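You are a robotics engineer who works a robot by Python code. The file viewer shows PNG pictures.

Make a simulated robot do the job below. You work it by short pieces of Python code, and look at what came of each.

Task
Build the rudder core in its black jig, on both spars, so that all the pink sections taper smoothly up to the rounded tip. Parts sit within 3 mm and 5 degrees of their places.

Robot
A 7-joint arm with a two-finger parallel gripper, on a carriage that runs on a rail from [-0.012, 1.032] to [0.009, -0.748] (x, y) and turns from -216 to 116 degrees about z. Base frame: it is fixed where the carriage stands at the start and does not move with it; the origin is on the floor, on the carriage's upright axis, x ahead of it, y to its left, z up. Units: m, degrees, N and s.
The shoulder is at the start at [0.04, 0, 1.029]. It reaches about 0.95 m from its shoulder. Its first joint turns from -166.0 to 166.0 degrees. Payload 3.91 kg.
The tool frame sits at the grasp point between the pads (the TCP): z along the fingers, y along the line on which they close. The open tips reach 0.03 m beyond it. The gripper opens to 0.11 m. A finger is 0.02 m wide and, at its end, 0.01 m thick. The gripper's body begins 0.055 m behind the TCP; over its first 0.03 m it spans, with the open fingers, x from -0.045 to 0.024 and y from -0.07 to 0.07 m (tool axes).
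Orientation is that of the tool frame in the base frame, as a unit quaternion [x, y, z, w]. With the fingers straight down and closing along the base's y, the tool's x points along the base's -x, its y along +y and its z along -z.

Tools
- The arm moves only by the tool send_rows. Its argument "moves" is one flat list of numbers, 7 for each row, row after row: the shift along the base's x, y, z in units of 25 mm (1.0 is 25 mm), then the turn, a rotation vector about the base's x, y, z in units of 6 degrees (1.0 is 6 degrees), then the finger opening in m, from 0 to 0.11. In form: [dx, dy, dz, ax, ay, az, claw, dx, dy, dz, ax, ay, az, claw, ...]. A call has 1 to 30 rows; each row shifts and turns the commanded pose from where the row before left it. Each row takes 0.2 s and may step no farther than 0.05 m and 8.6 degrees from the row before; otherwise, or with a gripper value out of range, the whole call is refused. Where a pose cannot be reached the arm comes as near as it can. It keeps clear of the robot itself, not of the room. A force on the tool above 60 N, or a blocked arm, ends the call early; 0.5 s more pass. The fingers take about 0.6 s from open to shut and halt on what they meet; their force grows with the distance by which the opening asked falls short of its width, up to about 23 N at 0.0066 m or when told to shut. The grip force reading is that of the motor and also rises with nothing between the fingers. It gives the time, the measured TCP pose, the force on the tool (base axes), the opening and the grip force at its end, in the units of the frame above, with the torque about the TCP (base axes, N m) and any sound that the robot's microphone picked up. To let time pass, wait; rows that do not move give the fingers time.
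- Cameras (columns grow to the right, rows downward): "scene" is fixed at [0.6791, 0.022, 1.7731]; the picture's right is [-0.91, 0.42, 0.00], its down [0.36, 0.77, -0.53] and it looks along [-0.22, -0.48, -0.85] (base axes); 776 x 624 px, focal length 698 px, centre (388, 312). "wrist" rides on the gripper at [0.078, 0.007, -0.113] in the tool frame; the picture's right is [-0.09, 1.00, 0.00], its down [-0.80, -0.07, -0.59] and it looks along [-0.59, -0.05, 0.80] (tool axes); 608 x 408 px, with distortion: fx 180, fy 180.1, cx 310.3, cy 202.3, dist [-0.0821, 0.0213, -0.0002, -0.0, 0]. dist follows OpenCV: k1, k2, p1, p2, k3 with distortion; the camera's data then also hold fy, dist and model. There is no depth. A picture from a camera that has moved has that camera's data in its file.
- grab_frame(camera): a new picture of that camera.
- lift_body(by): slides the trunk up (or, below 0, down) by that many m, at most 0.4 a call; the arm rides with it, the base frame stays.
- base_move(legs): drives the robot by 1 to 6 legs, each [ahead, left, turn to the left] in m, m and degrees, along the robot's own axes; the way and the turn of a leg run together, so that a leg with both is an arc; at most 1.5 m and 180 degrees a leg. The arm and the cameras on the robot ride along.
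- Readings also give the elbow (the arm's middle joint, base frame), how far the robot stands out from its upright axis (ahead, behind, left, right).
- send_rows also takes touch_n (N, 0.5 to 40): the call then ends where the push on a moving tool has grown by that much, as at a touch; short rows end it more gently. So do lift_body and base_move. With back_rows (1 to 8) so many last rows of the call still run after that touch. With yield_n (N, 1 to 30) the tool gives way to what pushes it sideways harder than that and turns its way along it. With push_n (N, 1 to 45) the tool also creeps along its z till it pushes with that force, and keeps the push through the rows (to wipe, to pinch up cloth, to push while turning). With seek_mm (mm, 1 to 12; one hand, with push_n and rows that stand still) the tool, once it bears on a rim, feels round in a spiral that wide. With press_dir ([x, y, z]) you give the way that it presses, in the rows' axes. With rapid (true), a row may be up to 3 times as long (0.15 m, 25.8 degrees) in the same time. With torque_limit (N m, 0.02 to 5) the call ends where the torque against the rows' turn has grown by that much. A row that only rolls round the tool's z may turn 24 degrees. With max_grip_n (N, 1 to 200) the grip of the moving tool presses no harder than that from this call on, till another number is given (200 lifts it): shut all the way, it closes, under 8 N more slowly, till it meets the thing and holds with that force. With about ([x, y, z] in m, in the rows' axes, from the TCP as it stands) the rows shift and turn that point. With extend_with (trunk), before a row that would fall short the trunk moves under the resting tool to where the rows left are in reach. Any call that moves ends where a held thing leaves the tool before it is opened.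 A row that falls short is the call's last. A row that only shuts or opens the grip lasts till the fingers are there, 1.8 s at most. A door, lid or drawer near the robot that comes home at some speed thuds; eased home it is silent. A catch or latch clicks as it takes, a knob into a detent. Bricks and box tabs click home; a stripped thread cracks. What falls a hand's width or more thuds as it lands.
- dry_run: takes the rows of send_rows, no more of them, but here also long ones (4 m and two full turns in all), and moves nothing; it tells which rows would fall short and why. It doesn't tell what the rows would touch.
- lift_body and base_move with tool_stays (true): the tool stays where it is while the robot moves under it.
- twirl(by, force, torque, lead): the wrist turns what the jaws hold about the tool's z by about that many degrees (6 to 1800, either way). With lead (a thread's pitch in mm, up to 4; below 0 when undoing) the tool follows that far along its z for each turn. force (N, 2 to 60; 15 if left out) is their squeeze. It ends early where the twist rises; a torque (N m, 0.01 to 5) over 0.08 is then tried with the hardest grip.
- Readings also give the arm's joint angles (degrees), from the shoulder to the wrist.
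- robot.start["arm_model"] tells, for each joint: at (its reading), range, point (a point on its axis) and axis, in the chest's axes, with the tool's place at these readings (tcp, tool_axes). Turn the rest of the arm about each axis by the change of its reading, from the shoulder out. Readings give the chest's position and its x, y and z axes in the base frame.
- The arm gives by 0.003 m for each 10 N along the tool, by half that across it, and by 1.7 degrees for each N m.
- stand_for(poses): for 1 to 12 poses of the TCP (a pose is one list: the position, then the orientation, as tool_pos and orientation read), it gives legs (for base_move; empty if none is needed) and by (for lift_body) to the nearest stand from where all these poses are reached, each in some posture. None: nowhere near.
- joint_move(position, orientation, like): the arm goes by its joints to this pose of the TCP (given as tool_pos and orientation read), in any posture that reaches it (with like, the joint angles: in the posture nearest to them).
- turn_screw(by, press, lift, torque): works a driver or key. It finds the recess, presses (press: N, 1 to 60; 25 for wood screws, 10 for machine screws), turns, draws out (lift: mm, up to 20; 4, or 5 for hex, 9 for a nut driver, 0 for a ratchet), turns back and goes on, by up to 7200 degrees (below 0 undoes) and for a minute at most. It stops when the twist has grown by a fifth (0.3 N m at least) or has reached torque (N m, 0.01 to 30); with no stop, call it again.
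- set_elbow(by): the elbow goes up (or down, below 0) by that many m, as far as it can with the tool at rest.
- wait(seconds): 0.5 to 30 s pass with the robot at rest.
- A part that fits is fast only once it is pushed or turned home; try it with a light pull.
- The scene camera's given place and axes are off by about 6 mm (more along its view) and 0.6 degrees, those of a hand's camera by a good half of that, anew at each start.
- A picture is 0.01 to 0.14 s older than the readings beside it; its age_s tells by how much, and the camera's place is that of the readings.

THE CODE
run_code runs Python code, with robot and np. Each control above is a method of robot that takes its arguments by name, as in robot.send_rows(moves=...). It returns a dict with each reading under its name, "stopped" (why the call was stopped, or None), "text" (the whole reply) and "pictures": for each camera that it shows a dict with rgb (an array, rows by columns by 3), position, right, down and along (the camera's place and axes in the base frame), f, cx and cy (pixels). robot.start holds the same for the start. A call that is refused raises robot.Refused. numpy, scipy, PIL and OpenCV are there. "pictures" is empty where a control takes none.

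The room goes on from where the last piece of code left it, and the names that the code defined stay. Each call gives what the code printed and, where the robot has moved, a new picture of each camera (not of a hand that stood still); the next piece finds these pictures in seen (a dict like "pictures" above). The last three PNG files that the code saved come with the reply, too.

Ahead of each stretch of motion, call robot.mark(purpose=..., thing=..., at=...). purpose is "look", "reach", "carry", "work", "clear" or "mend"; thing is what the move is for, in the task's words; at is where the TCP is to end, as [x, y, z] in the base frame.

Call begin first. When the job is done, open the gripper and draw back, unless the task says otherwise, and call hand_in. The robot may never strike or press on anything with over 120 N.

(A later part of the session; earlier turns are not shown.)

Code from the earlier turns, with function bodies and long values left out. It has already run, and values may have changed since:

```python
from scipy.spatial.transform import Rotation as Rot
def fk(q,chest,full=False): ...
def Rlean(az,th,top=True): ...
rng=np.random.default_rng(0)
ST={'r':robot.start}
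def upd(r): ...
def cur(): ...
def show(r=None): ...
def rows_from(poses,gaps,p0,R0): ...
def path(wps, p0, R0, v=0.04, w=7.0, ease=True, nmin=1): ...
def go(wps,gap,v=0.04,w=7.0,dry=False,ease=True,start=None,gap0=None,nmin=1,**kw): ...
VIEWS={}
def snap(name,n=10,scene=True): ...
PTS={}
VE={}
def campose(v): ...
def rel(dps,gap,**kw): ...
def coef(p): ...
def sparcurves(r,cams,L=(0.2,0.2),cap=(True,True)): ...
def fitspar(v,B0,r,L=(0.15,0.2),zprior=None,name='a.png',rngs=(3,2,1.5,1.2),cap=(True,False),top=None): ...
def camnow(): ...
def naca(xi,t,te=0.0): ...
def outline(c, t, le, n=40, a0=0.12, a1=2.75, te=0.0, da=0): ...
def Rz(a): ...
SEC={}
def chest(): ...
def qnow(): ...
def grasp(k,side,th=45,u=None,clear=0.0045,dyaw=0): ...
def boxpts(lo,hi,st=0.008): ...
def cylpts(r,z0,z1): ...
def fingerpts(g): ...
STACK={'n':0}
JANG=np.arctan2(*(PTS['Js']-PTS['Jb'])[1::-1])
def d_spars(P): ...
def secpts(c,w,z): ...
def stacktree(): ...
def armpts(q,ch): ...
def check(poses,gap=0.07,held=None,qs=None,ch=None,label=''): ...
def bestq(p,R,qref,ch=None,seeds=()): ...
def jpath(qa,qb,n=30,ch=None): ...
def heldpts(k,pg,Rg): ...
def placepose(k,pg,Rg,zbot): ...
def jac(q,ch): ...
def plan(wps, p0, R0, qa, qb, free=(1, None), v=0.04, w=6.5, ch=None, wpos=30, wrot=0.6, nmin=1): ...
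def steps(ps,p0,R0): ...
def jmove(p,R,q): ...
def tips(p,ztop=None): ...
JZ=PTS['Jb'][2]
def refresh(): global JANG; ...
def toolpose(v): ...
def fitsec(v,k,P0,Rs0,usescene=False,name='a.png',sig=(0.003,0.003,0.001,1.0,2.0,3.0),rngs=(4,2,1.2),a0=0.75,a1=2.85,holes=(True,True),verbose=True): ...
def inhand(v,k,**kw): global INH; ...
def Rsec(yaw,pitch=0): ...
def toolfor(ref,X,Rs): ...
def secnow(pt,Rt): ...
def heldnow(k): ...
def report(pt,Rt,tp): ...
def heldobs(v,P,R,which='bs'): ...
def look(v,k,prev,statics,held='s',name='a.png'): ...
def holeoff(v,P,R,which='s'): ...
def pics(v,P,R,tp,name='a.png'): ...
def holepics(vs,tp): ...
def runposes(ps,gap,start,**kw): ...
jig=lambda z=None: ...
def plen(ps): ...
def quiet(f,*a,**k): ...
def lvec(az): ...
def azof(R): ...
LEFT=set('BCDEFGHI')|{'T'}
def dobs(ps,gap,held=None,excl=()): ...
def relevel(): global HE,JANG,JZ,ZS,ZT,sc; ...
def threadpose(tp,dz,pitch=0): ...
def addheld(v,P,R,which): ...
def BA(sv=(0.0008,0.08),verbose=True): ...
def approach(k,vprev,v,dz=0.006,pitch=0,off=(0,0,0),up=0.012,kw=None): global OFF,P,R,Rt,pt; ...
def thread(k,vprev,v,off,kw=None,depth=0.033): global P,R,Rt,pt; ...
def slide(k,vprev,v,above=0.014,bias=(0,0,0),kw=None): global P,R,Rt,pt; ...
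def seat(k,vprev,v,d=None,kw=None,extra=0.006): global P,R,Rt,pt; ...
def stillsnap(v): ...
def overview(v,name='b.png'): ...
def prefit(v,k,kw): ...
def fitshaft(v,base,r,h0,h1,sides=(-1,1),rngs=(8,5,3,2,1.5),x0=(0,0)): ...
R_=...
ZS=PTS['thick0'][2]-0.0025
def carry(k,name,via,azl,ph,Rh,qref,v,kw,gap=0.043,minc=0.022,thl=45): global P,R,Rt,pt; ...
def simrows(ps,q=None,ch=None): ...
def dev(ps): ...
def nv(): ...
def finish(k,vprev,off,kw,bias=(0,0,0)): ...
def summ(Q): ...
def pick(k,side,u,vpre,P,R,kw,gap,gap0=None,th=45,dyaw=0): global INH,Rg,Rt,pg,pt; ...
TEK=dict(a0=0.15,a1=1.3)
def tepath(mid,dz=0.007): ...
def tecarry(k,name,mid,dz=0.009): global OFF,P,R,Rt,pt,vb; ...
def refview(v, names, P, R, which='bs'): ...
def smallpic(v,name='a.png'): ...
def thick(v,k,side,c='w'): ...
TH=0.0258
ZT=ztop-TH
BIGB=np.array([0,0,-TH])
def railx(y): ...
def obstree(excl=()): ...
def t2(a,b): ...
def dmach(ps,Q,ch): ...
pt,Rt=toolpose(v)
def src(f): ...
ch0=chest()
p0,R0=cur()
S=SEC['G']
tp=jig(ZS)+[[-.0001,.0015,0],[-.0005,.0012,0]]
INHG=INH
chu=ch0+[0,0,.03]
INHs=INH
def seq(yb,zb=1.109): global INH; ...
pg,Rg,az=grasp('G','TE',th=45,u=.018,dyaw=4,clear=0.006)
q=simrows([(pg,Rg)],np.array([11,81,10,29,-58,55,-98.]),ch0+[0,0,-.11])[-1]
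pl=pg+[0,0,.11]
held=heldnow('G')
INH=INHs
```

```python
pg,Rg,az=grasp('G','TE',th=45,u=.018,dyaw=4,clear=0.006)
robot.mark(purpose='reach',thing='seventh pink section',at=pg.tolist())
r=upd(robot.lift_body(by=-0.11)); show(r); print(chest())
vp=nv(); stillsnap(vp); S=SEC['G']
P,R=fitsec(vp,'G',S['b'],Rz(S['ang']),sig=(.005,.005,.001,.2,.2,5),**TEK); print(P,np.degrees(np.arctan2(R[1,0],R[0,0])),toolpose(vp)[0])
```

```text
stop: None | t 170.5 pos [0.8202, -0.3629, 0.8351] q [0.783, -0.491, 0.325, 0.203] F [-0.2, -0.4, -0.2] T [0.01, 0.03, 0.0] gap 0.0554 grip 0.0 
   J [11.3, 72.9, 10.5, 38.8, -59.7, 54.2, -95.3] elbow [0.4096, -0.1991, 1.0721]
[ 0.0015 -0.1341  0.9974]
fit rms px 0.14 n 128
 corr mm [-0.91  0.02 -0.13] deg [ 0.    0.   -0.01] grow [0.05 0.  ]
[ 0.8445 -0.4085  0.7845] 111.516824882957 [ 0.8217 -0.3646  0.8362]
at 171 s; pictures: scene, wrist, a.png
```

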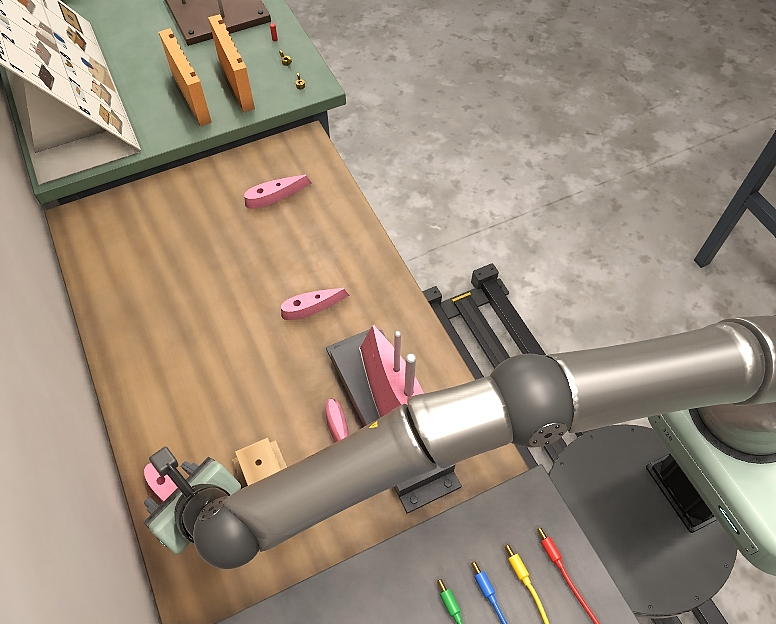

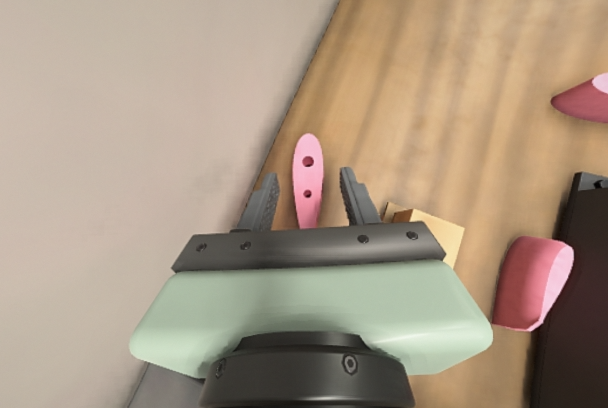

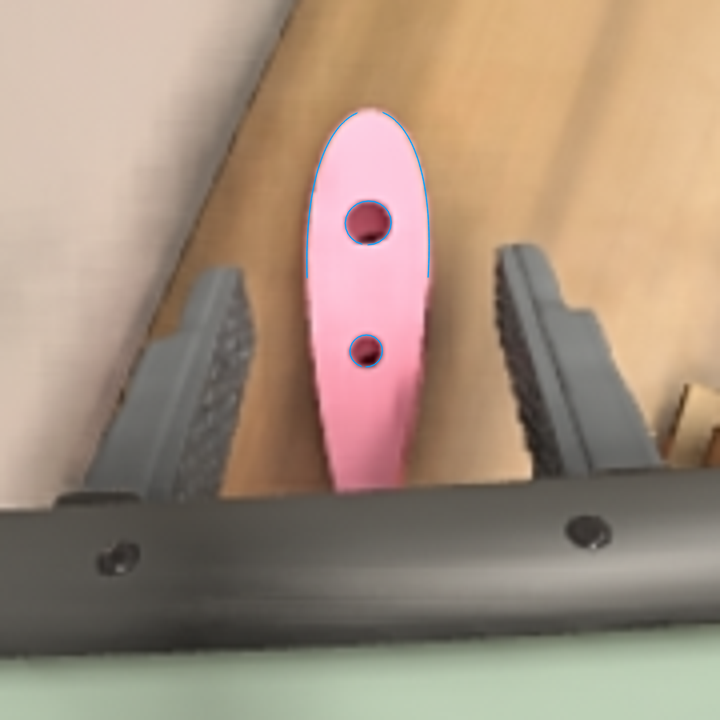

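```python
vtip1=vp
def pick(k,side,u,vpre,P,R,kw,gap,gap0=None,th=45,dyaw=0,clear=0.0045,**gkw):
    global INH,pt,Rt,pg,Rg
    S=SEC[k]; S.update(b=P.copy(),ang=np.arctan2(R[1,0],R[0,0]),moved=True)
    pg,Rg,az=grasp(k,side,th=th,u=u,dyaw=dyaw,clear=clear); pg[2]+=0.5*(P[2]-(ZT+TH)); pt,Rt=toolpose(vpre)
    wps=[(pg+0.3*(pt-pg)*[0.5,0.2,1],Rg),(pg,Rg)]
    ps=path(wps,pt,Rt,v=0.018); d=dobs(ps,gap0 or gap,excl=(k,)); assert d.min()>0.004
    r=go(wps,gap,gap0=gap0,start=(pt,Rt),v=0.018,**gkw); assert not r['stopped']
    v0=nv(); stillsnap(v0); VE[v0]=VE.get(vpre,np.zeros(6)).copy()
    P1,R1=fitsec(v0,k,S['b'],Rz(S['ang']),sig=(.005,.005,.002,.2,.2,5),name=None,verbose=False,**kw)
    pt,Rt=toolpose(v0); e=(pg+(P1-S['b']))-pt; print('err',(e*1000).round(1))
    assert np.abs(e).max()<0.004
    d=e*(np.abs(e)>0.002)
    rel([tuple(d)],0.0) 
    if ST['r']['grip_force']<10: rel([(0,0,0)],0.0)
    v1=nv(); snap(v1); VE[v1]=VE[v0].copy(); pt,Rt=toolpose(v1)
    P,R=fitsec(v1,k,P1,R1,sig=(.003,.003,.001,.5,.5,3),**kw)
    INH=(Rt.T@(P-pt),Rt.T@R); print('in hand',INH[0]); return v1
vg=pick('G','TE',0.018,vp,P,R,TEK,0.052,gap0=0.055,dyaw=3,clear=0.006,touch_n=6)
```

```text
others: body,fing,held [0.01 0.04 0.04] [2 2 2]
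stop: None | t 172.8 pos [0.829, -0.3735, 0.7914] q [0.777, -0.501, 0.321, 0.206] F [0.3, 0.3, -0.5] T [0.04, 0.0, 0.0] gap 0.0526 grip 0.0 
   J [10.8, 82.0, 10.6, 26.8, -58.5, 56.0, -97.9] elbow [0.4192, -0.1981, 1.0114]
    {"joints allow a turn about the tool's z of": [280.0, -70.0]}
 corr mm [ 0.96  0.34 -0.15] deg [0.   0.01 0.06] grow [0.01 0.  ]
err [-0.1  1.6  1.4]
stop: None | t 173.8 pos [0.8291, -0.3735, 0.7916] q [0.777, -0.501, 0.321, 0.206] F [0.0, 0.4, 1.7] T [0.04, -0.01, 0.01] gap 0.033 grip 14.9 
   J [10.8, 82.0, 10.6, 26.8, -58.5, 56.0, -97.9] elbow [0.4192, -0.1981, 1.0114]
    {'mean force': [-0.07, 0.02, 0.17], "joints allow a turn about the tool's z of": [280.0, -70.0]}
fit rms px 0.19 n 128
 corr mm [-0.24  0.08  0.13] deg [ 0.01  0.13 -0.02] grow [0.02 0.  ]
in hand [0.0218 0.0004 0.0318]
at 174 s; pictures: scene, wrist, a.png
```

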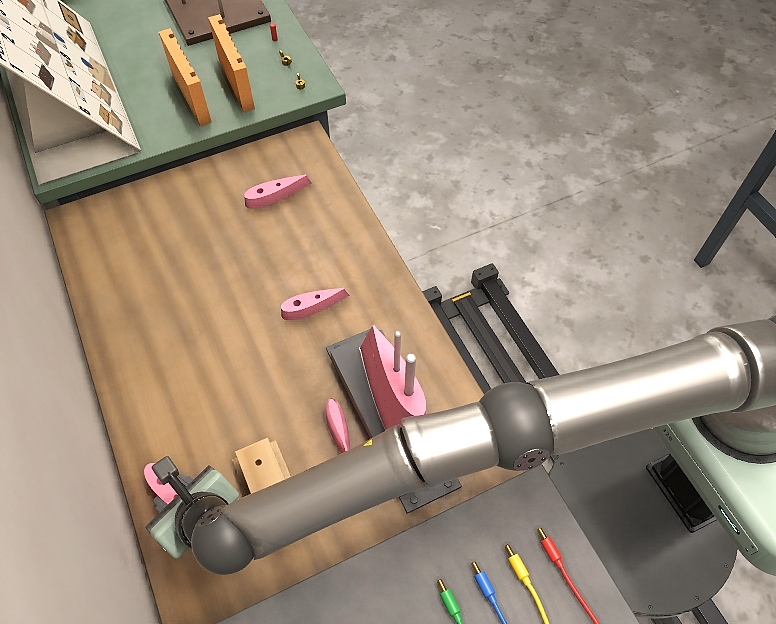

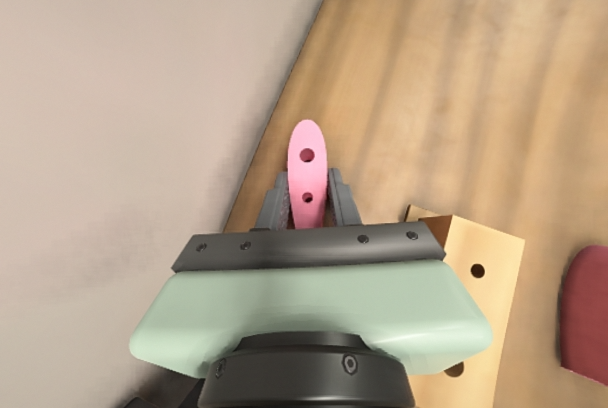

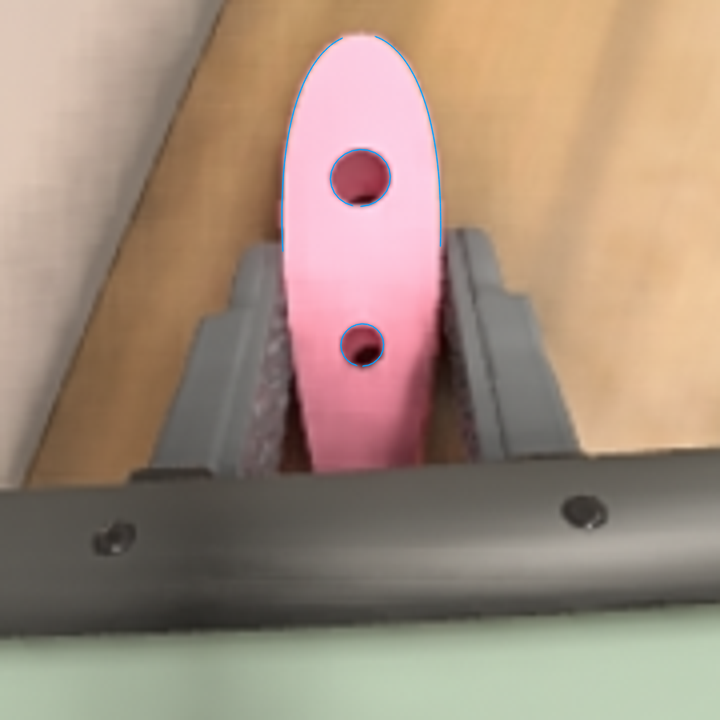

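```python
tp=tips(VIEWS[vg]['s']); print('tips',((tp-jig(ZS))*1000).round(1)[:,:2].tolist())
pe,Re=toolfor(BIGB,np.r_[PTS['Jb'][:2],JZ+STACK['n']*TH],Rsec(JANG))
robot.mark(purpose='carry',thing='seventh pink section',at=pe.tolist())
r=upd(robot.lift_body(by=0.111)); show(r); LEFT.discard('G'); assert not r['stopped']
v=nv(); snap(v); P,R=inhand(v,'G',sig=(0.002,0.002,0.0005,1,1.5,3),name=None,**TEK); pt,Rt=toolpose(v); print(INH[0],P)
held=heldnow('G'); wl=[(np.array([.73,-.325,1.03]),Rlean(137,45))]
ps=path(wl,pt,Rt); Q=simrows(ps); o1,_=check(ps,.035,held,qs=Q); dobs(ps,.035,held)
ph,Rh=threadpose(tp,0.045); ph=ph+[0,.14,0]; qp,e=bestq(ph,Rh,np.array([25,30,0,95,-143,-80,-135.]))
ps,qs=jpath(Q[-1],qp,40); o,_=check(ps,.035,held,qs=qs); print(qp.round(),e,dev(ps),dmach(ps,qs,chest()))
assert o1[:,:4].min()>0.03 and o[:,:4].min()>0.03
r=go(wl,0.0,start=(pt,Rt)); assert not r['stopped']
ps,qs=jpath(qnow(),qp,40); o,_=check(ps,.035,held,qs=qs); assert o[:,:4].min()>0.03 and o[:,7].min()>-0.87
jmove(ph,Rh,qp)
```

```text
tips [[-0.2, 1.6], [-0.5, 1.3]]
stop: None | t 175.7 pos [0.8281, -0.3738, 0.9012] q [0.777, -0.501, 0.321, 0.206] F [0.6, 0.0, 1.1] T [-0.01, -0.02, 0.0] gap 0.033 grip 15.0 
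   J [11.0, 82.3, 11.5, 26.7, -59.5, 56.0, -97.6] elbow [0.417, -0.2006, 1.1292]
fit rms px 0.19 n 128
 corr mm [ 0.09 -0.01 -0.02] deg [ 0.06  0.34 -0.03] grow [-0.  0.]
[0.0217 0.0003 0.0318] [ 0.8429 -0.4085  0.8945]
 min: body,fing,held,arm to core | zbody zheld zarm | -xmax ymin -ikerr
   [ 0.116  0.172  0.178  0.082  0.922  0.882  1.006 -0.87  -0.437  0.   ] [5 5 5 0 0 0 0 0 0 0] n 6 J end [ 15.  42.   9.  86. -71.  30. -90.]
   others: body,fing,held [0.117 0.101 0.09 ] [0 0 0]
 min: body,fing,held,arm to core | zbody zheld zarm | -xmax ymin -ikerr
   [ 0.084  0.112  0.05   0.136  1.036  0.996  1.055 -0.837 -0.386  0.   ] [36 37 38 13  0  0  0 11 39  0] n 40 J end [  23.   25.   -4.   99. -140.  -84. -134.]
[  23.   25.   -4.   99. -140.  -84. -134.] 0.000643498487497199 (np.float64(0.08517699435678448), np.float64(0.11625353219294161)) [0.126 0.171]
stop: None | t 177.3 pos [0.7313, -0.3226, 1.0284] q [0.859, -0.338, 0.358, 0.141] F [0.0, -0.2, 0.5] T [-0.01, 0.0, 0.0] gap 0.0328 grip 14.7 
   J [14.0, 42.5, 7.8, 85.9, -70.7, 29.6, -89.7] elbow [0.3193, -0.1976, 1.3667]
    {"joints allow a turn about the tool's z of": [360.0, -80.0]}
 min: body,fing,held,arm to core | zbody zheld zarm | -xmax ymin -ikerr
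   [ 0.084  0.112  0.05   0.136  1.035  0.995  1.055 -0.839 -0.386  0.   ] [36 37 38 13  0  0  0 11 39  0] n 40 J end [  23.   25.   -4.   99. -140.  -84. -134.]
Traceback (most recent call last):
  File "code107", line 13, in <module>
    jmove(ph,Rh,qp)
    ~~~~~^^^^^^^^^^
  File "code32", line 3, in jmove
    r=upd(robot.joint_move(position=[float(x) for x in p],orientation=[float(x) for x in Rot.from_matrix(R).as_quat()],like=[float(x) for x in q])); show(r); return r
          ~~~~~~~~~~~~~~~~^^^^^^^^^^^^^^^^^^^^^^^^^^^^^^^^^^^^^^^^^^^^^^^^^^^^^^^^^^^^^^^^^^^^^^^^^^^^^^^^^^^^^^^^^^^^^^^^^^^^^^^^^^^^^^^^^^^^^^^^
Refused: it found no way there; nothing moved
at 177 s; pictures: scene, wrist
```

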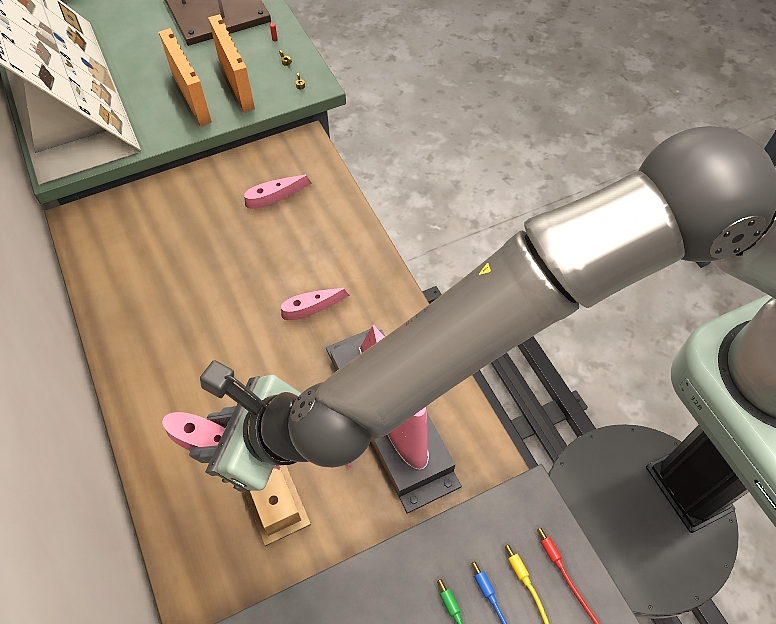

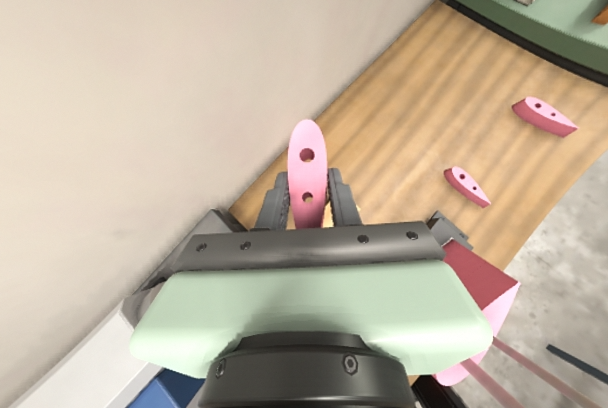

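```python
ch=chest(); cands=[]
for p_,azl in (((.57,-.235,1.12),245),((.59,-.25,1.115),230),((.61,-.26,1.11),215)):
    ph=np.array(p_); Rh=Rlean(azl,45); qp,e=bestq(ph,Rh,np.array([20,28,0,97,-125,-55,-125.]))
    ps,qs=jpath(qnow(),qp,40); o,_=quiet(check,ps,.035,held,qs=qs)
    ch2=ch+[0.0017,-.14,0]; p2=ph+[0.0017,-.14,0]
    ps2=[(ph+t*(p2-ph),Rh) for t in np.linspace(0,1,10)]; o2=np.array([quiet(check,[a],.035,held,qs=[qp],ch=ch+(a[0]-ph))[0][0] for a in ps2])
    pp,Rp=threadpose(tp,0.009); wps=[(pp+[0.01,-.006,.022],Rz(np.radians(-4))@Rp),(pp,Rp)]
    ps3=path(wps,p2,Rh); Q=simrows(ps3,qp,ch2); o3,_=quiet(check,ps3,.035,held,qs=Q,ch=ch2)
    print(qp.round(),round(e,2),o[:,:4].min(0).round(3),-o[:,7].min().round(3),np.round(dev(ps),3),'| base',o2[:,:4].min(0).round(3),'| rows',summ(Q),o3[:,2].round(3))
    cands.append((ph,Rh,qp))
```

```text
[  25.   26.   -2.   98. -129.  -68. -117.] 0.0 [0.088 0.114 0.056 0.135] 0.835 [0.071 0.091] | base [0.085 0.069 0.054 0.167] | rows end [  26.   28.    1.  102. -142.  -79. -136.] maxstep 4 J3 -1..0 J5 -141..-131 J6 -79..-70 J7 -135..-119 [0.063 0.047 0.035 0.025 0.008]
[  25.   25.   -2.  101. -124.  -57. -110.] 0.0 [0.085 0.115 0.055 0.132] 0.826 [0.059 0.076] | base [0.083 0.086 0.053 0.162] | rows end [  27.   28.    2.  102. -142.  -78. -135.] maxstep 5 J3 -1..1 J5 -141..-125 J6 -79..-60 J7 -135..-112 [0.082 0.068 0.053 0.04  0.032 0.025 0.008]
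[  23.   23.   -2.  104. -119.  -45. -103.] 0.0 [0.087 0.122 0.059 0.131] 0.816 [0.049 0.062] | base [0.082 0.102 0.056 0.157] | rows end [  28.   28.    3.  102. -142.  -78. -135.] maxstep 5 J3 -2..2 J5 -142..-119 J6 -79..-48 J7 -135..-104 [0.096 0.088 0.077 0.063 0.049 0.036 0.031 0.025 0.008]
at 177 s; pictures: none, as the robot has not moved
```

```python
for ph,Rh,qp in cands[1:]:
    try:
        jmove(ph,Rh,qp); break
    except robot.Refused as e: print('refused',e)
else: raise SystemExit
assert np.abs(qnow()-qp).max()<20
p_,R_=cur(); ch=chest(); dd=np.array([0.0017,-.14,0])
o2=np.array([quiet(check,[(p_+t*dd,R_)],.035,held,qs=[qnow()],ch=ch+t*dd)[0][0] for t in np.linspace(0,1,10)]); print(o2[:,:4].min(0).round(3)); assert o2[:,:4].min()>0.035
r=upd(robot.base_move(legs=[[0.0017,-0.14,0.0]])); show(r); print(chest())
v=nv(); snap(v); P,R=inhand(v,'G',sig=(0.002,0.002,0.0005,1,1.5,3),**TEK); pt,Rt=toolpose(v); print(INH[0],P)
print('tips',((tips(VIEWS[v]['s'])-jig(ZS))*1000).round(1)[:,:2].tolist())
```

```text
refused it found no way there; nothing moved
refused it found no way there; nothing moved
Traceback (most recent call last):
  File "code109", line 5, in <module>
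    else: raise SystemExit
          ^^^^^^^^^^^^^^^^
SystemExit
at 177 s; pictures: scene, wrist
```

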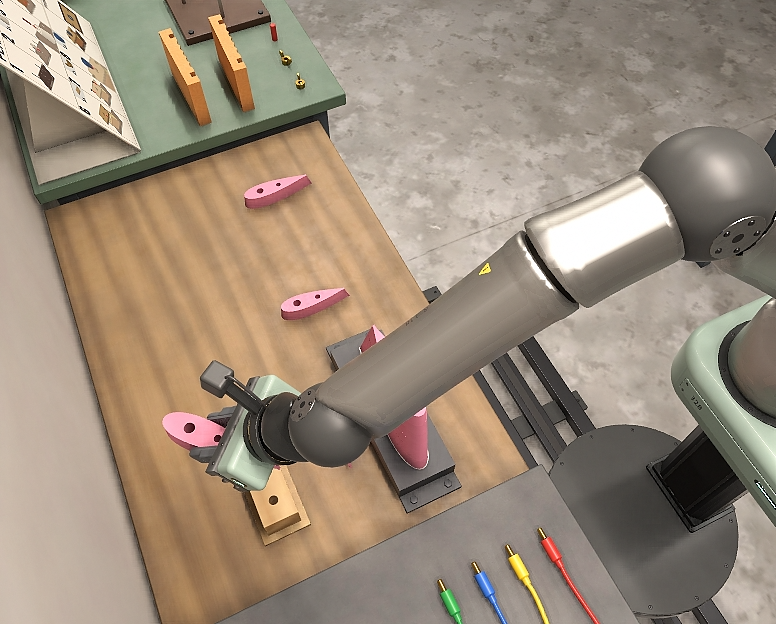

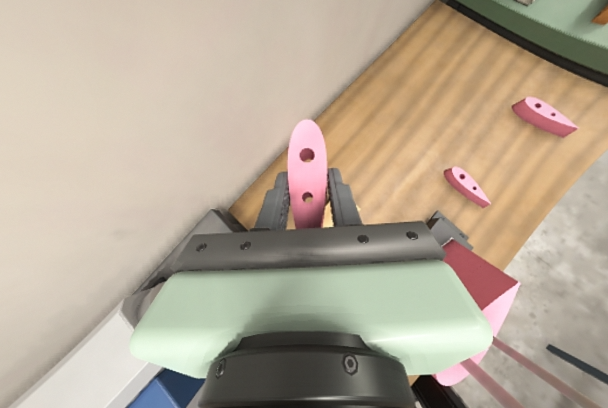

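```python
q0=qnow(); p0,R0=cur(); print(q0, fk(q0,chest())[0]-p0, np.degrees(Rot.from_matrix(fk(q0,chest())[1]@R0.T).as_rotvec()).round(2))
ph,Rh,qp=cands[1]
ps,qs=jpath(q0,qp,20); ps=ps[1:]
for i,(p,R_) in enumerate(ps):
    Rs_=R_@INH[1]; print(p.round(3),'az %.0f tilt %.0f sec tilt %.0f'%(azof(R_),np.degrees(np.arccos(-R_[2,2])),np.degrees(np.arccos(Rs_[2,2]))),qs[i+1].round())
print(simrows(ps).round())
for t in range(6):
    dR=Rot.from_rotvec(np.radians(rng.normal(0,1.5,3))).as_matrix()
    print(summ(simrows([(p,dR@R_) for p,R_ in ps])))
r=robot.dry_run(moves=rows_from(ps,[0.0]*len(ps),*fk(q0,chest()))); print(r['text'])
```

```text
[ 14.   42.5   7.8  85.9 -70.7  29.6 -89.7] [ 0.001  -0.0006  0.0006] [0.09 0.05 0.05]
[ 0.739 -0.324  1.038] az 142 tilt 47 sec tilt 2 [ 15.  42.   7.  87. -74.  25. -91.]
[ 0.744 -0.324  1.047] az 147 tilt 48 sec tilt 4 [ 15.  41.   7.  87. -76.  20. -92.]
[ 0.748 -0.322  1.056] az 152 tilt 50 sec tilt 5 [ 16.  40.   6.  88. -79.  16. -93.]
[ 0.75  -0.32   1.064] az 157 tilt 51 sec tilt 6 [ 16.  39.   6.  89. -82.  11. -94.]
[ 0.751 -0.317  1.071] az 161 tilt 52 sec tilt 7 [ 17.  38.   5.  90. -85.   7. -95.]
[ 0.75  -0.313  1.078] az 166 tilt 52 sec tilt 8 [ 17.  37.   5.  91. -88.   2. -96.]
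[ 0.747 -0.308  1.084] az 170 tilt 53 sec tilt 9 [ 18.  36.   4.  91. -90.  -2. -97.]
[ 0.743 -0.303  1.089] az 175 tilt 53 sec tilt 9 [ 19.  35.   4.  92. -93.  -7. -98.]
[ 0.737 -0.297  1.094] az 179 tilt 53 sec tilt 9 [ 19.  34.   3.  93. -96. -12. -99.]
[ 0.729 -0.292  1.098] az 184 tilt 53 sec tilt 9 [  20.   33.    3.   94.  -99.  -16. -100.]
[ 0.719 -0.286  1.101] az 188 tilt 52 sec tilt 9 [  20.   32.    2.   95. -102.  -21. -101.]
[ 0.708 -0.28   1.103] az 193 tilt 52 sec tilt 9 [  21.   31.    2.   95. -104.  -25. -103.]
[ 0.696 -0.275  1.106] az 198 tilt 51 sec tilt 8 [  21.   30.    1.   96. -107.  -30. -104.]
[ 0.682 -0.269  1.107] az 203 tilt 50 sec tilt 7 [  22.   29.    0.   97. -110.  -35. -105.]
[ 0.666 -0.265  1.109] az 208 tilt 49 sec tilt 6 [  23.   28.   -0.   98. -113.  -39. -106.]
[ 0.649 -0.26   1.11 ] az 213 tilt 48 sec tilt 5 [  23.   28.   -1.   99. -116.  -44. -107.]
[ 0.63  -0.256  1.112] az 218 tilt 47 sec tilt 4 [  24.   27.   -1.   99. -118.  -48. -108.]
[ 0.611 -0.253  1.113] az 224 tilt 46 sec tilt 2 [  24.   26.   -2.  100. -121.  -53. -109.]
[ 0.59  -0.25   1.115] az 230 tilt 45 sec tilt 1 [  25.   25.   -2.  101. -124.  -57. -110.]
[[  15.   42.    7.   87.  -74.   25.  -91.]
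 [  15.   41.    7.   87.  -77.   21.  -92.]
 [  16.   40.    7.   88.  -80.   16.  -93.]
 [  17.   39.    7.   89.  -83.   12.  -94.]
 [  18.   38.    6.   90.  -86.    7.  -95.]
 [  18.   37.    6.   91.  -88.    3.  -96.]
 [  19.   36.    6.   91.  -91.   -2.  -97.]
 [  20.   35.    5.   92.  -94.   -6.  -98.]
 [  21.   34.    5.   93.  -97.  -11.  -99.]
 [  21.   33.    5.   94. -100.  -15. -100.]
 [  22.   32.    5.   95. -103.  -20. -101.]
 [  23.   31.    4.   95. -106.  -24. -102.]
 [  24.   30.    4.   96. -109.  -29. -103.]
 [  25.   29.    4.   97. -112.  -33. -104.]
 [  25.   29.    4.   98. -115.  -38. -105.]
 [  26.   28.    3.   99. -117.  -42. -106.]
 [  27.   27.    3.   99. -120.  -47. -107.]
 [  28.   26.    3.  100. -123.  -52. -108.]
 [  29.   25.    3.  101. -126.  -56. -109.]]
end [  78.   70.   95.  101.  -47.   51. -212.] maxstep 12 J3 8..95 J5 -79..-47 J6 5..51 J7 -211..-92
end [  78.   71.   96.  102.  -48.   51. -211.] maxstep 13 J3 7..95 J5 -83..-48 J6 2..50 J7 -210..-91
end [  78.   71.   95.  100.  -46.   52. -212.] maxstep 10 J3 11..95 J5 -72..-45 J6 8..52 J7 -212..-96
end [  78.   69.   95.  101.  -47.   52. -213.] maxstep 12 J3 7..94 J5 -80..-46 J6 5..51 J7 -212..-92
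end [  77.   68.   94.  100.  -46.   52. -214.] maxstep 12 J3 6..93 J5 -82..-45 J6 5..52 J7 -213..-91
end [  78.   74.   97.  100.  -47.   53. -213.] maxstep 11 J3 10..96 J5 -75..-46 J6 6..53 J7 -213..-95
every row is in reach
at 177 s; pictures: scene, wrist
```

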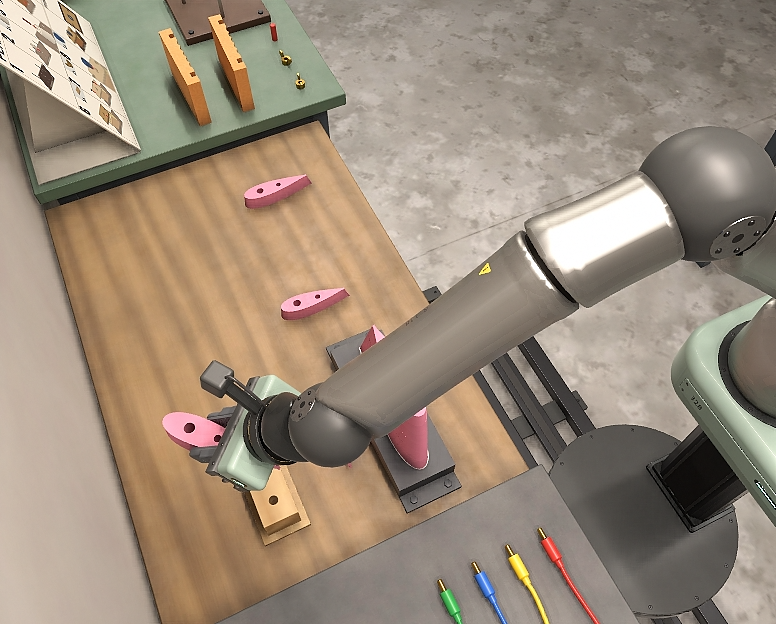

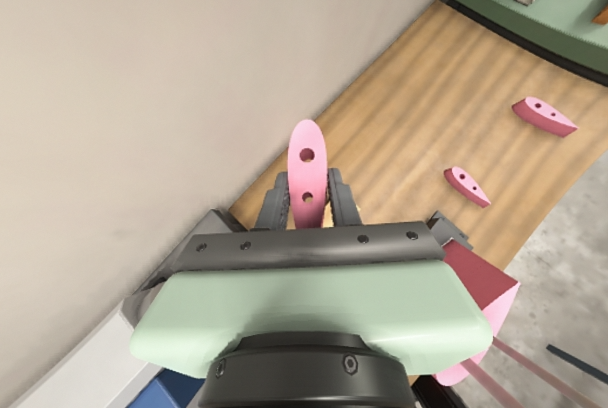

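```python
done=False
for p_,azl in (((.60,-.26,1.15),225),((.64,-.27,1.14),215),((.67,-.28,1.12),205),((.66,-.28,1.16),205),((.69,-.29,1.10),195)):
    ph=np.array(p_); Rh=Rlean(azl,48); qp,e=bestq(ph,Rh,np.array([20,28,0,97,-110,-40,-105.]))
    ps,qs=jpath(qnow(),qp,40); o,_=quiet(check,ps,.035,held,qs=qs)
    print(p_,azl,qp.round(),round(e,2),o[:,:4].min(0).round(3),-o[:,7].min().round(3),np.round(dev(ps),3))
    assert o[:,:4].min()>0.04 and o[:,7].min()>-0.86 and qp[5]<-15
    try:
        jmove(ph,Rh,qp); done=True; break
    except robot.Refused as e: print('refused',e)
```

```text
(0.6, -0.26, 1.15) 225 [  26.   23.   -2.   99. -122.  -57. -106.] 0.0 [0.116 0.141 0.082 0.139] 0.828 [0.067 0.076]
refused it found no way there; nothing moved
(0.64, -0.27, 1.14) 215 [  24.   26.   -2.   97. -119.  -49.  -99.] 0.0 [0.118 0.155 0.097 0.14 ] 0.83 [0.062 0.065]
refused it found no way there; nothing moved
(0.67, -0.28, 1.12) 205 [  22.   28.   -2.   96. -116.  -39.  -95.] 0.0 [0.118 0.159 0.109 0.137] 0.829 [0.052 0.053]
refused it found no way there; nothing moved
(0.66, -0.28, 1.16) 205 [  22.   24.   -2.   95. -120.  -42.  -89.] 0.0 [0.118 0.174 0.121 0.144] 0.832 [0.062 0.062]
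refused it found no way there; nothing moved
(0.69, -0.29, 1.1) 195 [  20.   30.   -2.   96. -112.  -29.  -91.] 0.0 [0.118 0.164 0.12  0.133] 0.824 [0.041 0.042]
refused it found no way there; nothing moved
at 177 s; pictures: scene, wrist
```

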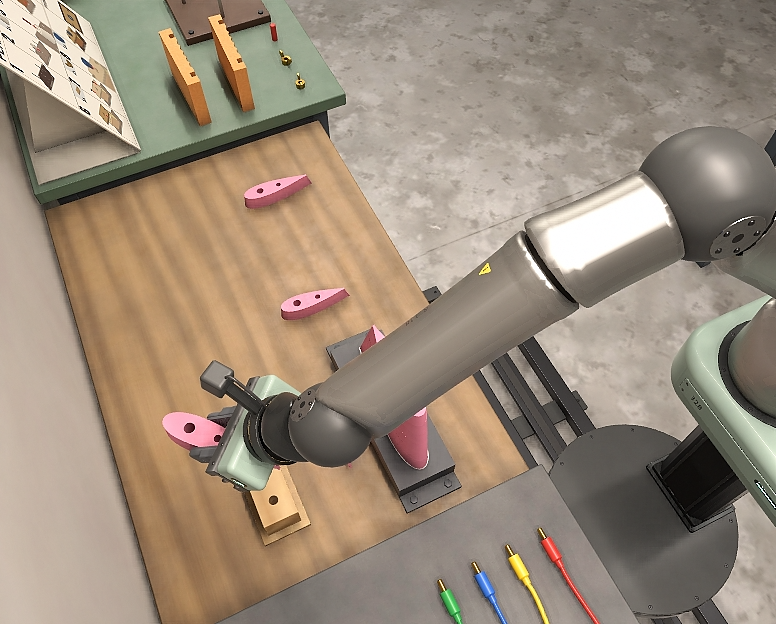

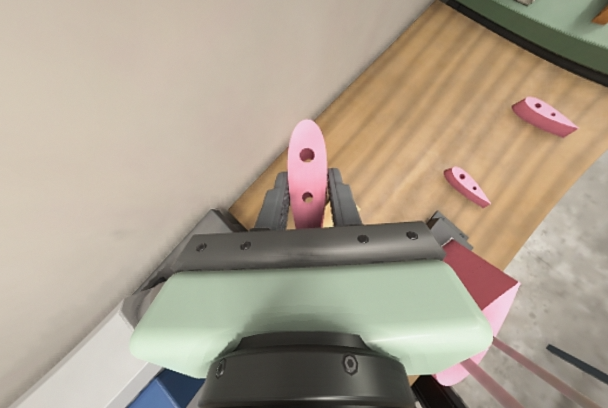

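```python
p_,R_=cur(); ch=chest(); dd=np.array([0.002,-.165,0]); q=qnow(); o2=[]
for t in np.linspace(0,1,12):
    q=simrows([(p_,R_)],q,ch+t*dd)[-1]; o2.append(quiet(check,[(p_,R_)],.035,held,qs=[q],ch=ch+t*dd)[0][0])
o2=np.array(o2); print(q.round(),o2[:,:4].min(0).round(3)); assert o2[:,:4].min()>0.05
r=upd(robot.base_move(legs=[[0.002,-0.165,0.0]],tool_stays=True)); show(r); print(chest(), r['text'])
v=nv(); snap(v); P,R=inhand(v,'G',sig=(0.002,0.002,0.0005,1,1.5,3),name=None,**TEK); pt,Rt=toolpose(v); print(INH[0],P)
```

```text
[ -1.  42.   9.  87. -71.  42. -78.] [0.117 0.173 0.179 0.139]
stop: None | t 181.3 pos [0.7328, -0.3248, 1.0286] q [0.859, -0.338, 0.358, 0.141] F [0.2, 0.0, 0.3] T [-0.02, 0.02, 0.0] gap 0.0328 grip 15.1 
   J [-0.5, 42.2, 10.1, 86.7, -70.8, 41.9, -78.8] elbow [0.324, -0.2906, 1.3666]
[ 0.004  -0.3016  1.11  ] time_s: 181.3
tool_pos: [0.7328, -0.3248, 1.0286]
orientation: [0.859, -0.338, 0.358, 0.141]
contact_force: [0.2, 0.0, 0.3]
torque: [-0.02, 0.02, 0.0]
finger_gap: 0.0328
grip_force: 15.1
joint angles: [-0.5, 42.2, 10.1, 86.7, -70.8, 41.9, -78.8]
elbow: [0.324, -0.2906, 1.3666]
trunk travel left (down, up): [-0.555, 0.035]
robot x, y, heading: [0.0037, -0.3011, -0.1]
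stands out: [0.767, 0.209, 1.545, 0.658]
chest position: [0.004, -0.3016, 1.11]
chest axes: [[1.0, 0.0016, -0.0001], [-0.0016, 1.0, 0.0001], [0.0001, -0.0001, 1.0]]
fit rms px 0.19 n 122
 corr mm [-0.12 -0.02 -0.  ] deg [0.05 0.13 0.05] grow [0.02 0.  ]
[0.0218 0.0003 0.0318] [ 0.7613 -0.3508  1.0225]
at 181 s; pictures: scene, wrist
```

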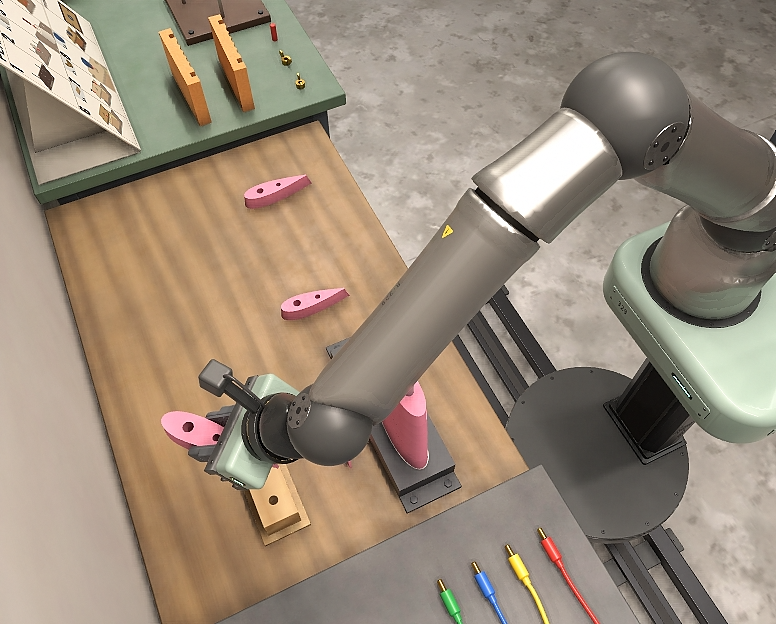

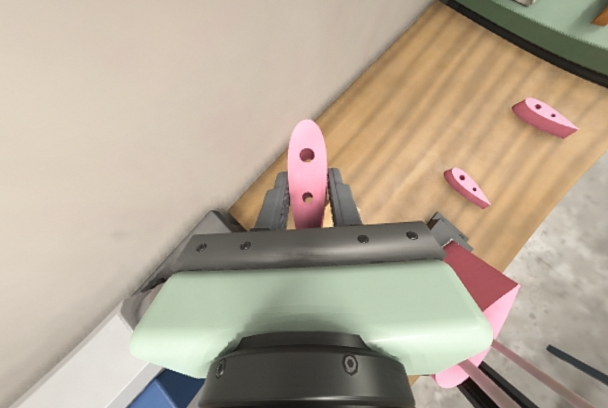

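```python
done=False; held=heldnow('G'); T=[]
ph,Rh=threadpose(tp,0.045); T.append((ph,Rh))
T+= [(np.array([.54,-.37,1.125]),Rlean(255,45)),(np.array([.59,-.36,1.125]),Rlean(230,45)),(np.array([.64,-.35,1.12]),Rlean(212,47))]
for ph,Rh in T:
    qp,e=bestq(ph,Rh,np.array([15,25,0,100,-130,-65,-120.]))
    ps,qs=jpath(qnow(),qp,40); o,_=quiet(check,ps,.035,held,qs=qs)
    print(ph.round(3),qp.round(),round(e,2),o[:,:4].min(0).round(3),-o[:,7].min().round(3),np.round(dev(ps),3))
    assert o[:,:4].min()>0.035 and o[:,7].min()>-0.86 and qp[5]<-15
    try:
        jmove(ph,Rh,qp); done=True; break
    except robot.Refused as e: print('refused',e)
```

```text
[ 0.498 -0.353  1.121] [  21.   23.   -3.  102. -140.  -81. -132.] 0.0 [0.076 0.041 0.038 0.134] 0.848 [0.065 0.126]
refused it found no way there; nothing moved
[ 0.54  -0.37   1.125] [  23.   23.   -2.  101. -132.  -73. -122.] 0.0 [0.091 0.056 0.054 0.135] 0.847 [0.071 0.112]
refused it found no way there; nothing moved
[ 0.59  -0.36   1.125] [  19.   21.   -2.  105. -122.  -53. -107.] 0.0 [0.102 0.093 0.078 0.135] 0.834 [0.067 0.085]
refused it found no way there; nothing moved
[ 0.64 -0.35  1.12] [  14.   22.   -1.  105. -114.  -36.  -98.] 0.0 [0.107 0.132 0.091 0.134] 0.828 [0.056 0.062]
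refused it found no way there; nothing moved
at 181 s; pictures: scene, wrist
```

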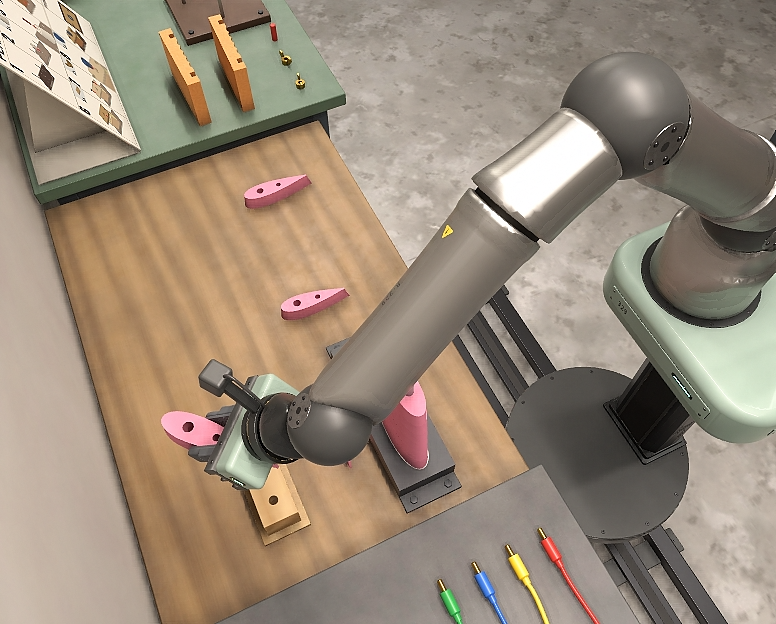

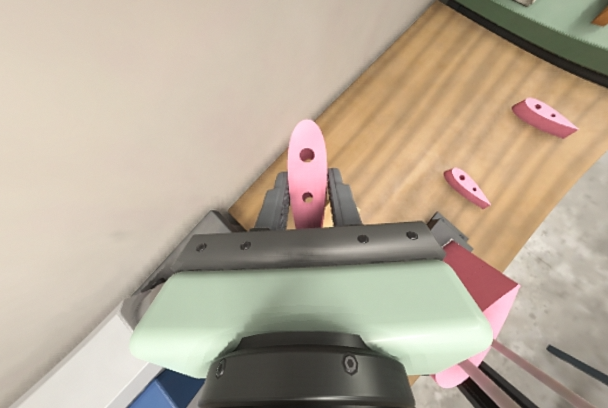

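```python
q0=qnow(); p0,R0=cur()
ph,Rh=threadpose(tp,0.045); qp,e=bestq(ph,Rh,np.array([15,25,0,100,-130,-65,-120.]))
ps,qs=jpath(q0,qp,21); pf,Rf=ps[0]; ps=ps[1:]; qs=qs[1:]
i0=int(np.argmin(np.abs(np.array(qs)[:,5]))); print(i0,qs[i0].round(),ps[i0][0].round(3),azof(ps[i0][1]),np.degrees(np.arccos(-ps[i0][1][2,2])))
for dt in (-10,-6,-4,-2,-1,0,1,2,4,6,10):
    pp=[]
    for i,(p,R_) in enumerate(ps):
        wgt=np.exp(-((i-i0)/4.)**2); ax=np.cross([0,0,-1.],R_[:,2]); ax/=np.linalg.norm(ax)
        pp.append((p,Rot.from_rotvec(ax*np.radians(dt*wgt)).as_matrix()@R_))
    r=robot.dry_run(moves=rows_from(pp,[0.0]*len(pp),pf,Rf)); print(dt,summ(simrows(pp)),'|',r['text'][:260].replace('\n',' '))
```

```text
6 [  7.  36.   6.  92. -95.  -1. -97.] [ 0.766 -0.326  1.084] 181.5899129246523 52.57157220113493
-10 end [  74.   75.  100.  102.  -33.   76. -245.] maxstep 14 J3 10..99 J5 -74..-32 J6 22..76 J7 -245..-83 | would fall short: row 11, 12, 13, 14, 15, 16, 17, 18, 19, 20 (row 11: joint 7 at its end (1 is at the shoulder); short by 0.004 m and 2.0 degrees; another posture of the arm reaches the last pose; with extend_with the robot looks for a place from which the row
-6 end [  74.   76.  101.  102.  -34.   77. -244.] maxstep 13 J3 10..100 J5 -76..-34 J6 17..76 J7 -244..-82 | would fall short: row 11, 12, 13, 14, 15, 16, 17, 18, 19, 20 (row 11: joint 7 at its end (1 is at the shoulder); short by 0.004 m and 2.0 degrees; another posture of the arm reaches the last pose; with extend_with the robot looks for a place from which the row
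-4 end [  74.   76.  101.  102.  -35.   77. -244.] maxstep 13 J3 10..101 J5 -78..-34 J6 13..77 J7 -243..-82 | would fall short: row 12, 13, 14, 15, 16, 17, 18, 19, 20 (row 12: joint 7 at its end (1 is at the shoulder); short by 0.017 m and 8.0 degrees; another posture of the arm reaches the last pose; with extend_with the robot looks for a place from which the rows ar
-2 end [  74.   77.  102.  102.  -35.   78. -243.] maxstep 15 J3 10..102 J5 -81..-35 J6 9..77 J7 -243..-81 | would fall short: row 12, 13, 14, 15, 16, 17, 18, 19, 20 (row 12: joint 7 at its end (1 is at the shoulder); short by 0.018 m and 7.0 degrees; another posture of the arm reaches the last pose; with extend_with the robot looks for a place from which the rows ar
-1 end [  74.   77.  102.  102.  -36.   78. -243.] maxstep 17 J3 10..102 J5 -85..-35 J6 6..77 J7 -242..-81 | would fall short: row 12, 13, 14, 15, 16, 17, 18, 19, 20 (row 12: joint 7 at its end (1 is at the shoulder); short by 0.017 m and 7.0 degrees; another posture of the arm reaches the last pose; with extend_with the robot looks for a place from which the rows ar
0 end [  25.   23.    2.  102. -141.  -80. -131.] maxstep 7 J3 2..10 J5 -141..-74 J6 -79..35 J7 -130..-81 | every row is in reach
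1 end [  46.   26.   29.  102. -150.  -75. -123.] maxstep 10 J3 8..29 J5 -150..-74 J6 -74..35 J7 -122..-81 | every row is in reach
2 end [  55.   29.   42.  102. -156.  -72. -118.] maxstep 13 J3 7..42 J5 -155..-74 J6 -72..35 J7 -117..-74 | every row is in reach
4 end [  65.   35.   58.  102. -166.  -69. -109.] maxstep 15 J3 6..58 J5 -165..-75 J6 -69..35 J7 -108..-64 | every row is in reach
6 end [  70.   41.   68.  102. -174.  -68. -101.] maxstep 18 J3 5..67 J5 -173..-75 J6 -67..35 J7 -101..-56 | every row is in reach
10 end [  74.   51.   79.  102. -186.  -68.  -90.] maxstep 20 J3 5..79 J5 -187..-76 J6 -67..35 J7 -89..-45 | every row is in reach
at 181 s; pictures: scene, wrist
```

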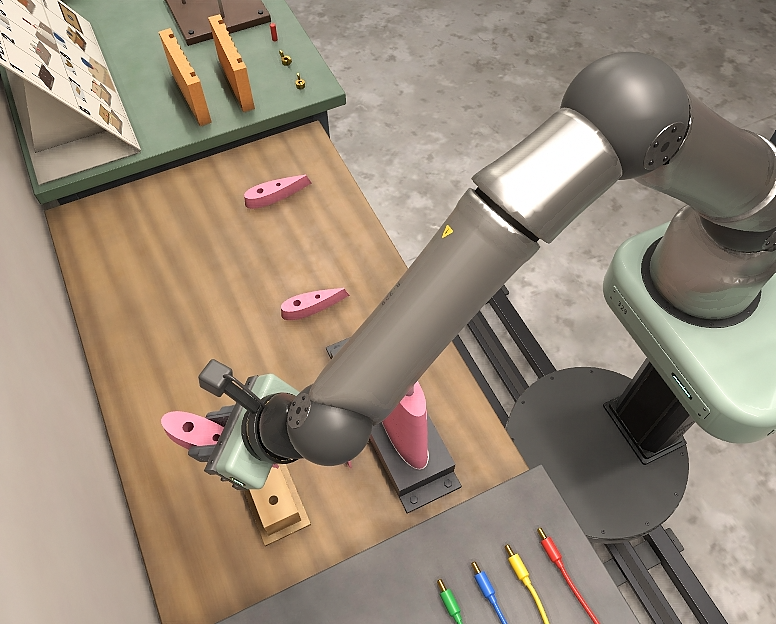

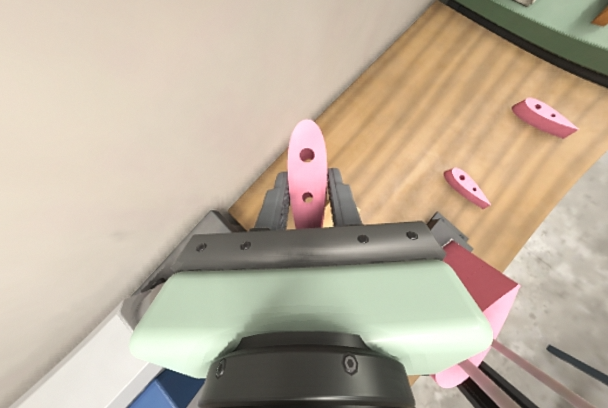

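```python
pt,Rt=toolpose(v); pp,Rp=threadpose(tp,0.009); pp=pp-[-.0005,-.0015,0]
def gw(t1): return [(np.array([.705,-.335,1.065]),Rlean(162,t1)),(np.array([.65,-.35,1.10]),Rlean(200,t1)),(np.array([.555,-.362,1.118]),Rlean(248,45.5)),(pp+[0.005,-.002,.018],Rz(np.radians(-1.5))@Rp),(pp,Rp)]
for t1 in (44,45,46,46.5,47,47.5,48,48.5,49,50,51):
    ps=path(gw(t1),pt,Rt); mv=rows_from(ps,[0.0]*len(ps),pt,Rt); Q=simrows(ps); o,_=quiet(check,ps,.035,held,qs=Q)
    r=robot.dry_run(moves=mv); print(t1,len(ps),summ(Q),o[:-2,:4].min(0).round(3),'|',r['text'][:60].replace('\n',' '))
```

```text
44 20 end [  74.   80.  100.  104.  -39.   76. -244.] maxstep 16 J3 10..101 J5 -74..-38 J6 11..76 J7 -243..-80 [0.092 0.038 0.032 0.129] | would fall short: row 12, 13, 14, 15, 16, 17, 18, 19, 20 (ro
45 20 end [  74.   81.  100.  104.  -40.   76. -243.] maxstep 17 J3 10..101 J5 -77..-38 J6 9..76 J7 -242..-80 [0.092 0.038 0.032 0.125] | would fall short: row 12, 13, 14, 15, 16, 17, 18, 19, 20 (ro
46 20 end [  74.   82.  101.  104.  -41.   77. -242.] maxstep 18 J3 10..102 J5 -80..-39 J6 7..77 J7 -242..-80 [0.091 0.038 0.032 0.122] | would fall short: row 12, 13, 14, 15, 16, 17, 18, 19, 20 (ro
46.5 20 end [  74.   82.  101.  104.  -41.   77. -242.] maxstep 20 J3 10..102 J5 -83..-40 J6 6..77 J7 -241..-79 [0.091 0.038 0.032 0.121] | would fall short: row 12, 13, 14, 15, 16, 17, 18, 19, 20 (ro
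47 20 end [  73.   83.  102.  104.  -41.   77. -242.] maxstep 21 J3 9..103 J5 -86..-40 J6 4..77 J7 -241..-79 [0.09  0.038 0.032 0.119] | would fall short: row 12, 13, 14, 15, 16, 17, 18, 19, 20 (ro
47.5 20 end [  26.   26.    5.  104. -141.  -76. -133.] maxstep 9 J3 2..10 J5 -141..-72 J6 -76..38 J7 -133..-79 [0.09  0.038 0.032 0.118] | every row is in reach
48 20 end [  43.   28.   27.  104. -150.  -71. -126.] maxstep 9 J3 8..26 J5 -149..-72 J6 -72..38 J7 -125..-79 [0.089 0.038 0.032 0.116] | every row is in reach
48.5 20 end [  54.   32.   41.  104. -157.  -68. -120.] maxstep 12 J3 7..41 J5 -156..-73 J6 -69..38 J7 -119..-72 [0.089 0.038 0.032 0.115] | every row is in reach
49 20 end [  60.   35.   50.  104. -163.  -66. -114.] maxstep 13 J3 7..50 J5 -162..-73 J6 -67..38 J7 -114..-67 [0.089 0.038 0.032 0.113] | every row is in reach
50 20 end [  67.   41.   61.  104. -171.  -64. -106.] maxstep 14 J3 6..61 J5 -171..-73 J6 -65..38 J7 -106..-60 [0.088 0.038 0.032 0.11 ] | every row is in reach
51 20 end [  70.   46.   68.  104. -178.  -64. -100.] maxstep 14 J3 5..68 J5 -178..-73 J6 -64..38 J7 -100..-53 [0.087 0.038 0.032 0.107] | every row is in reach
at 181 s; pictures: scene, wrist
```

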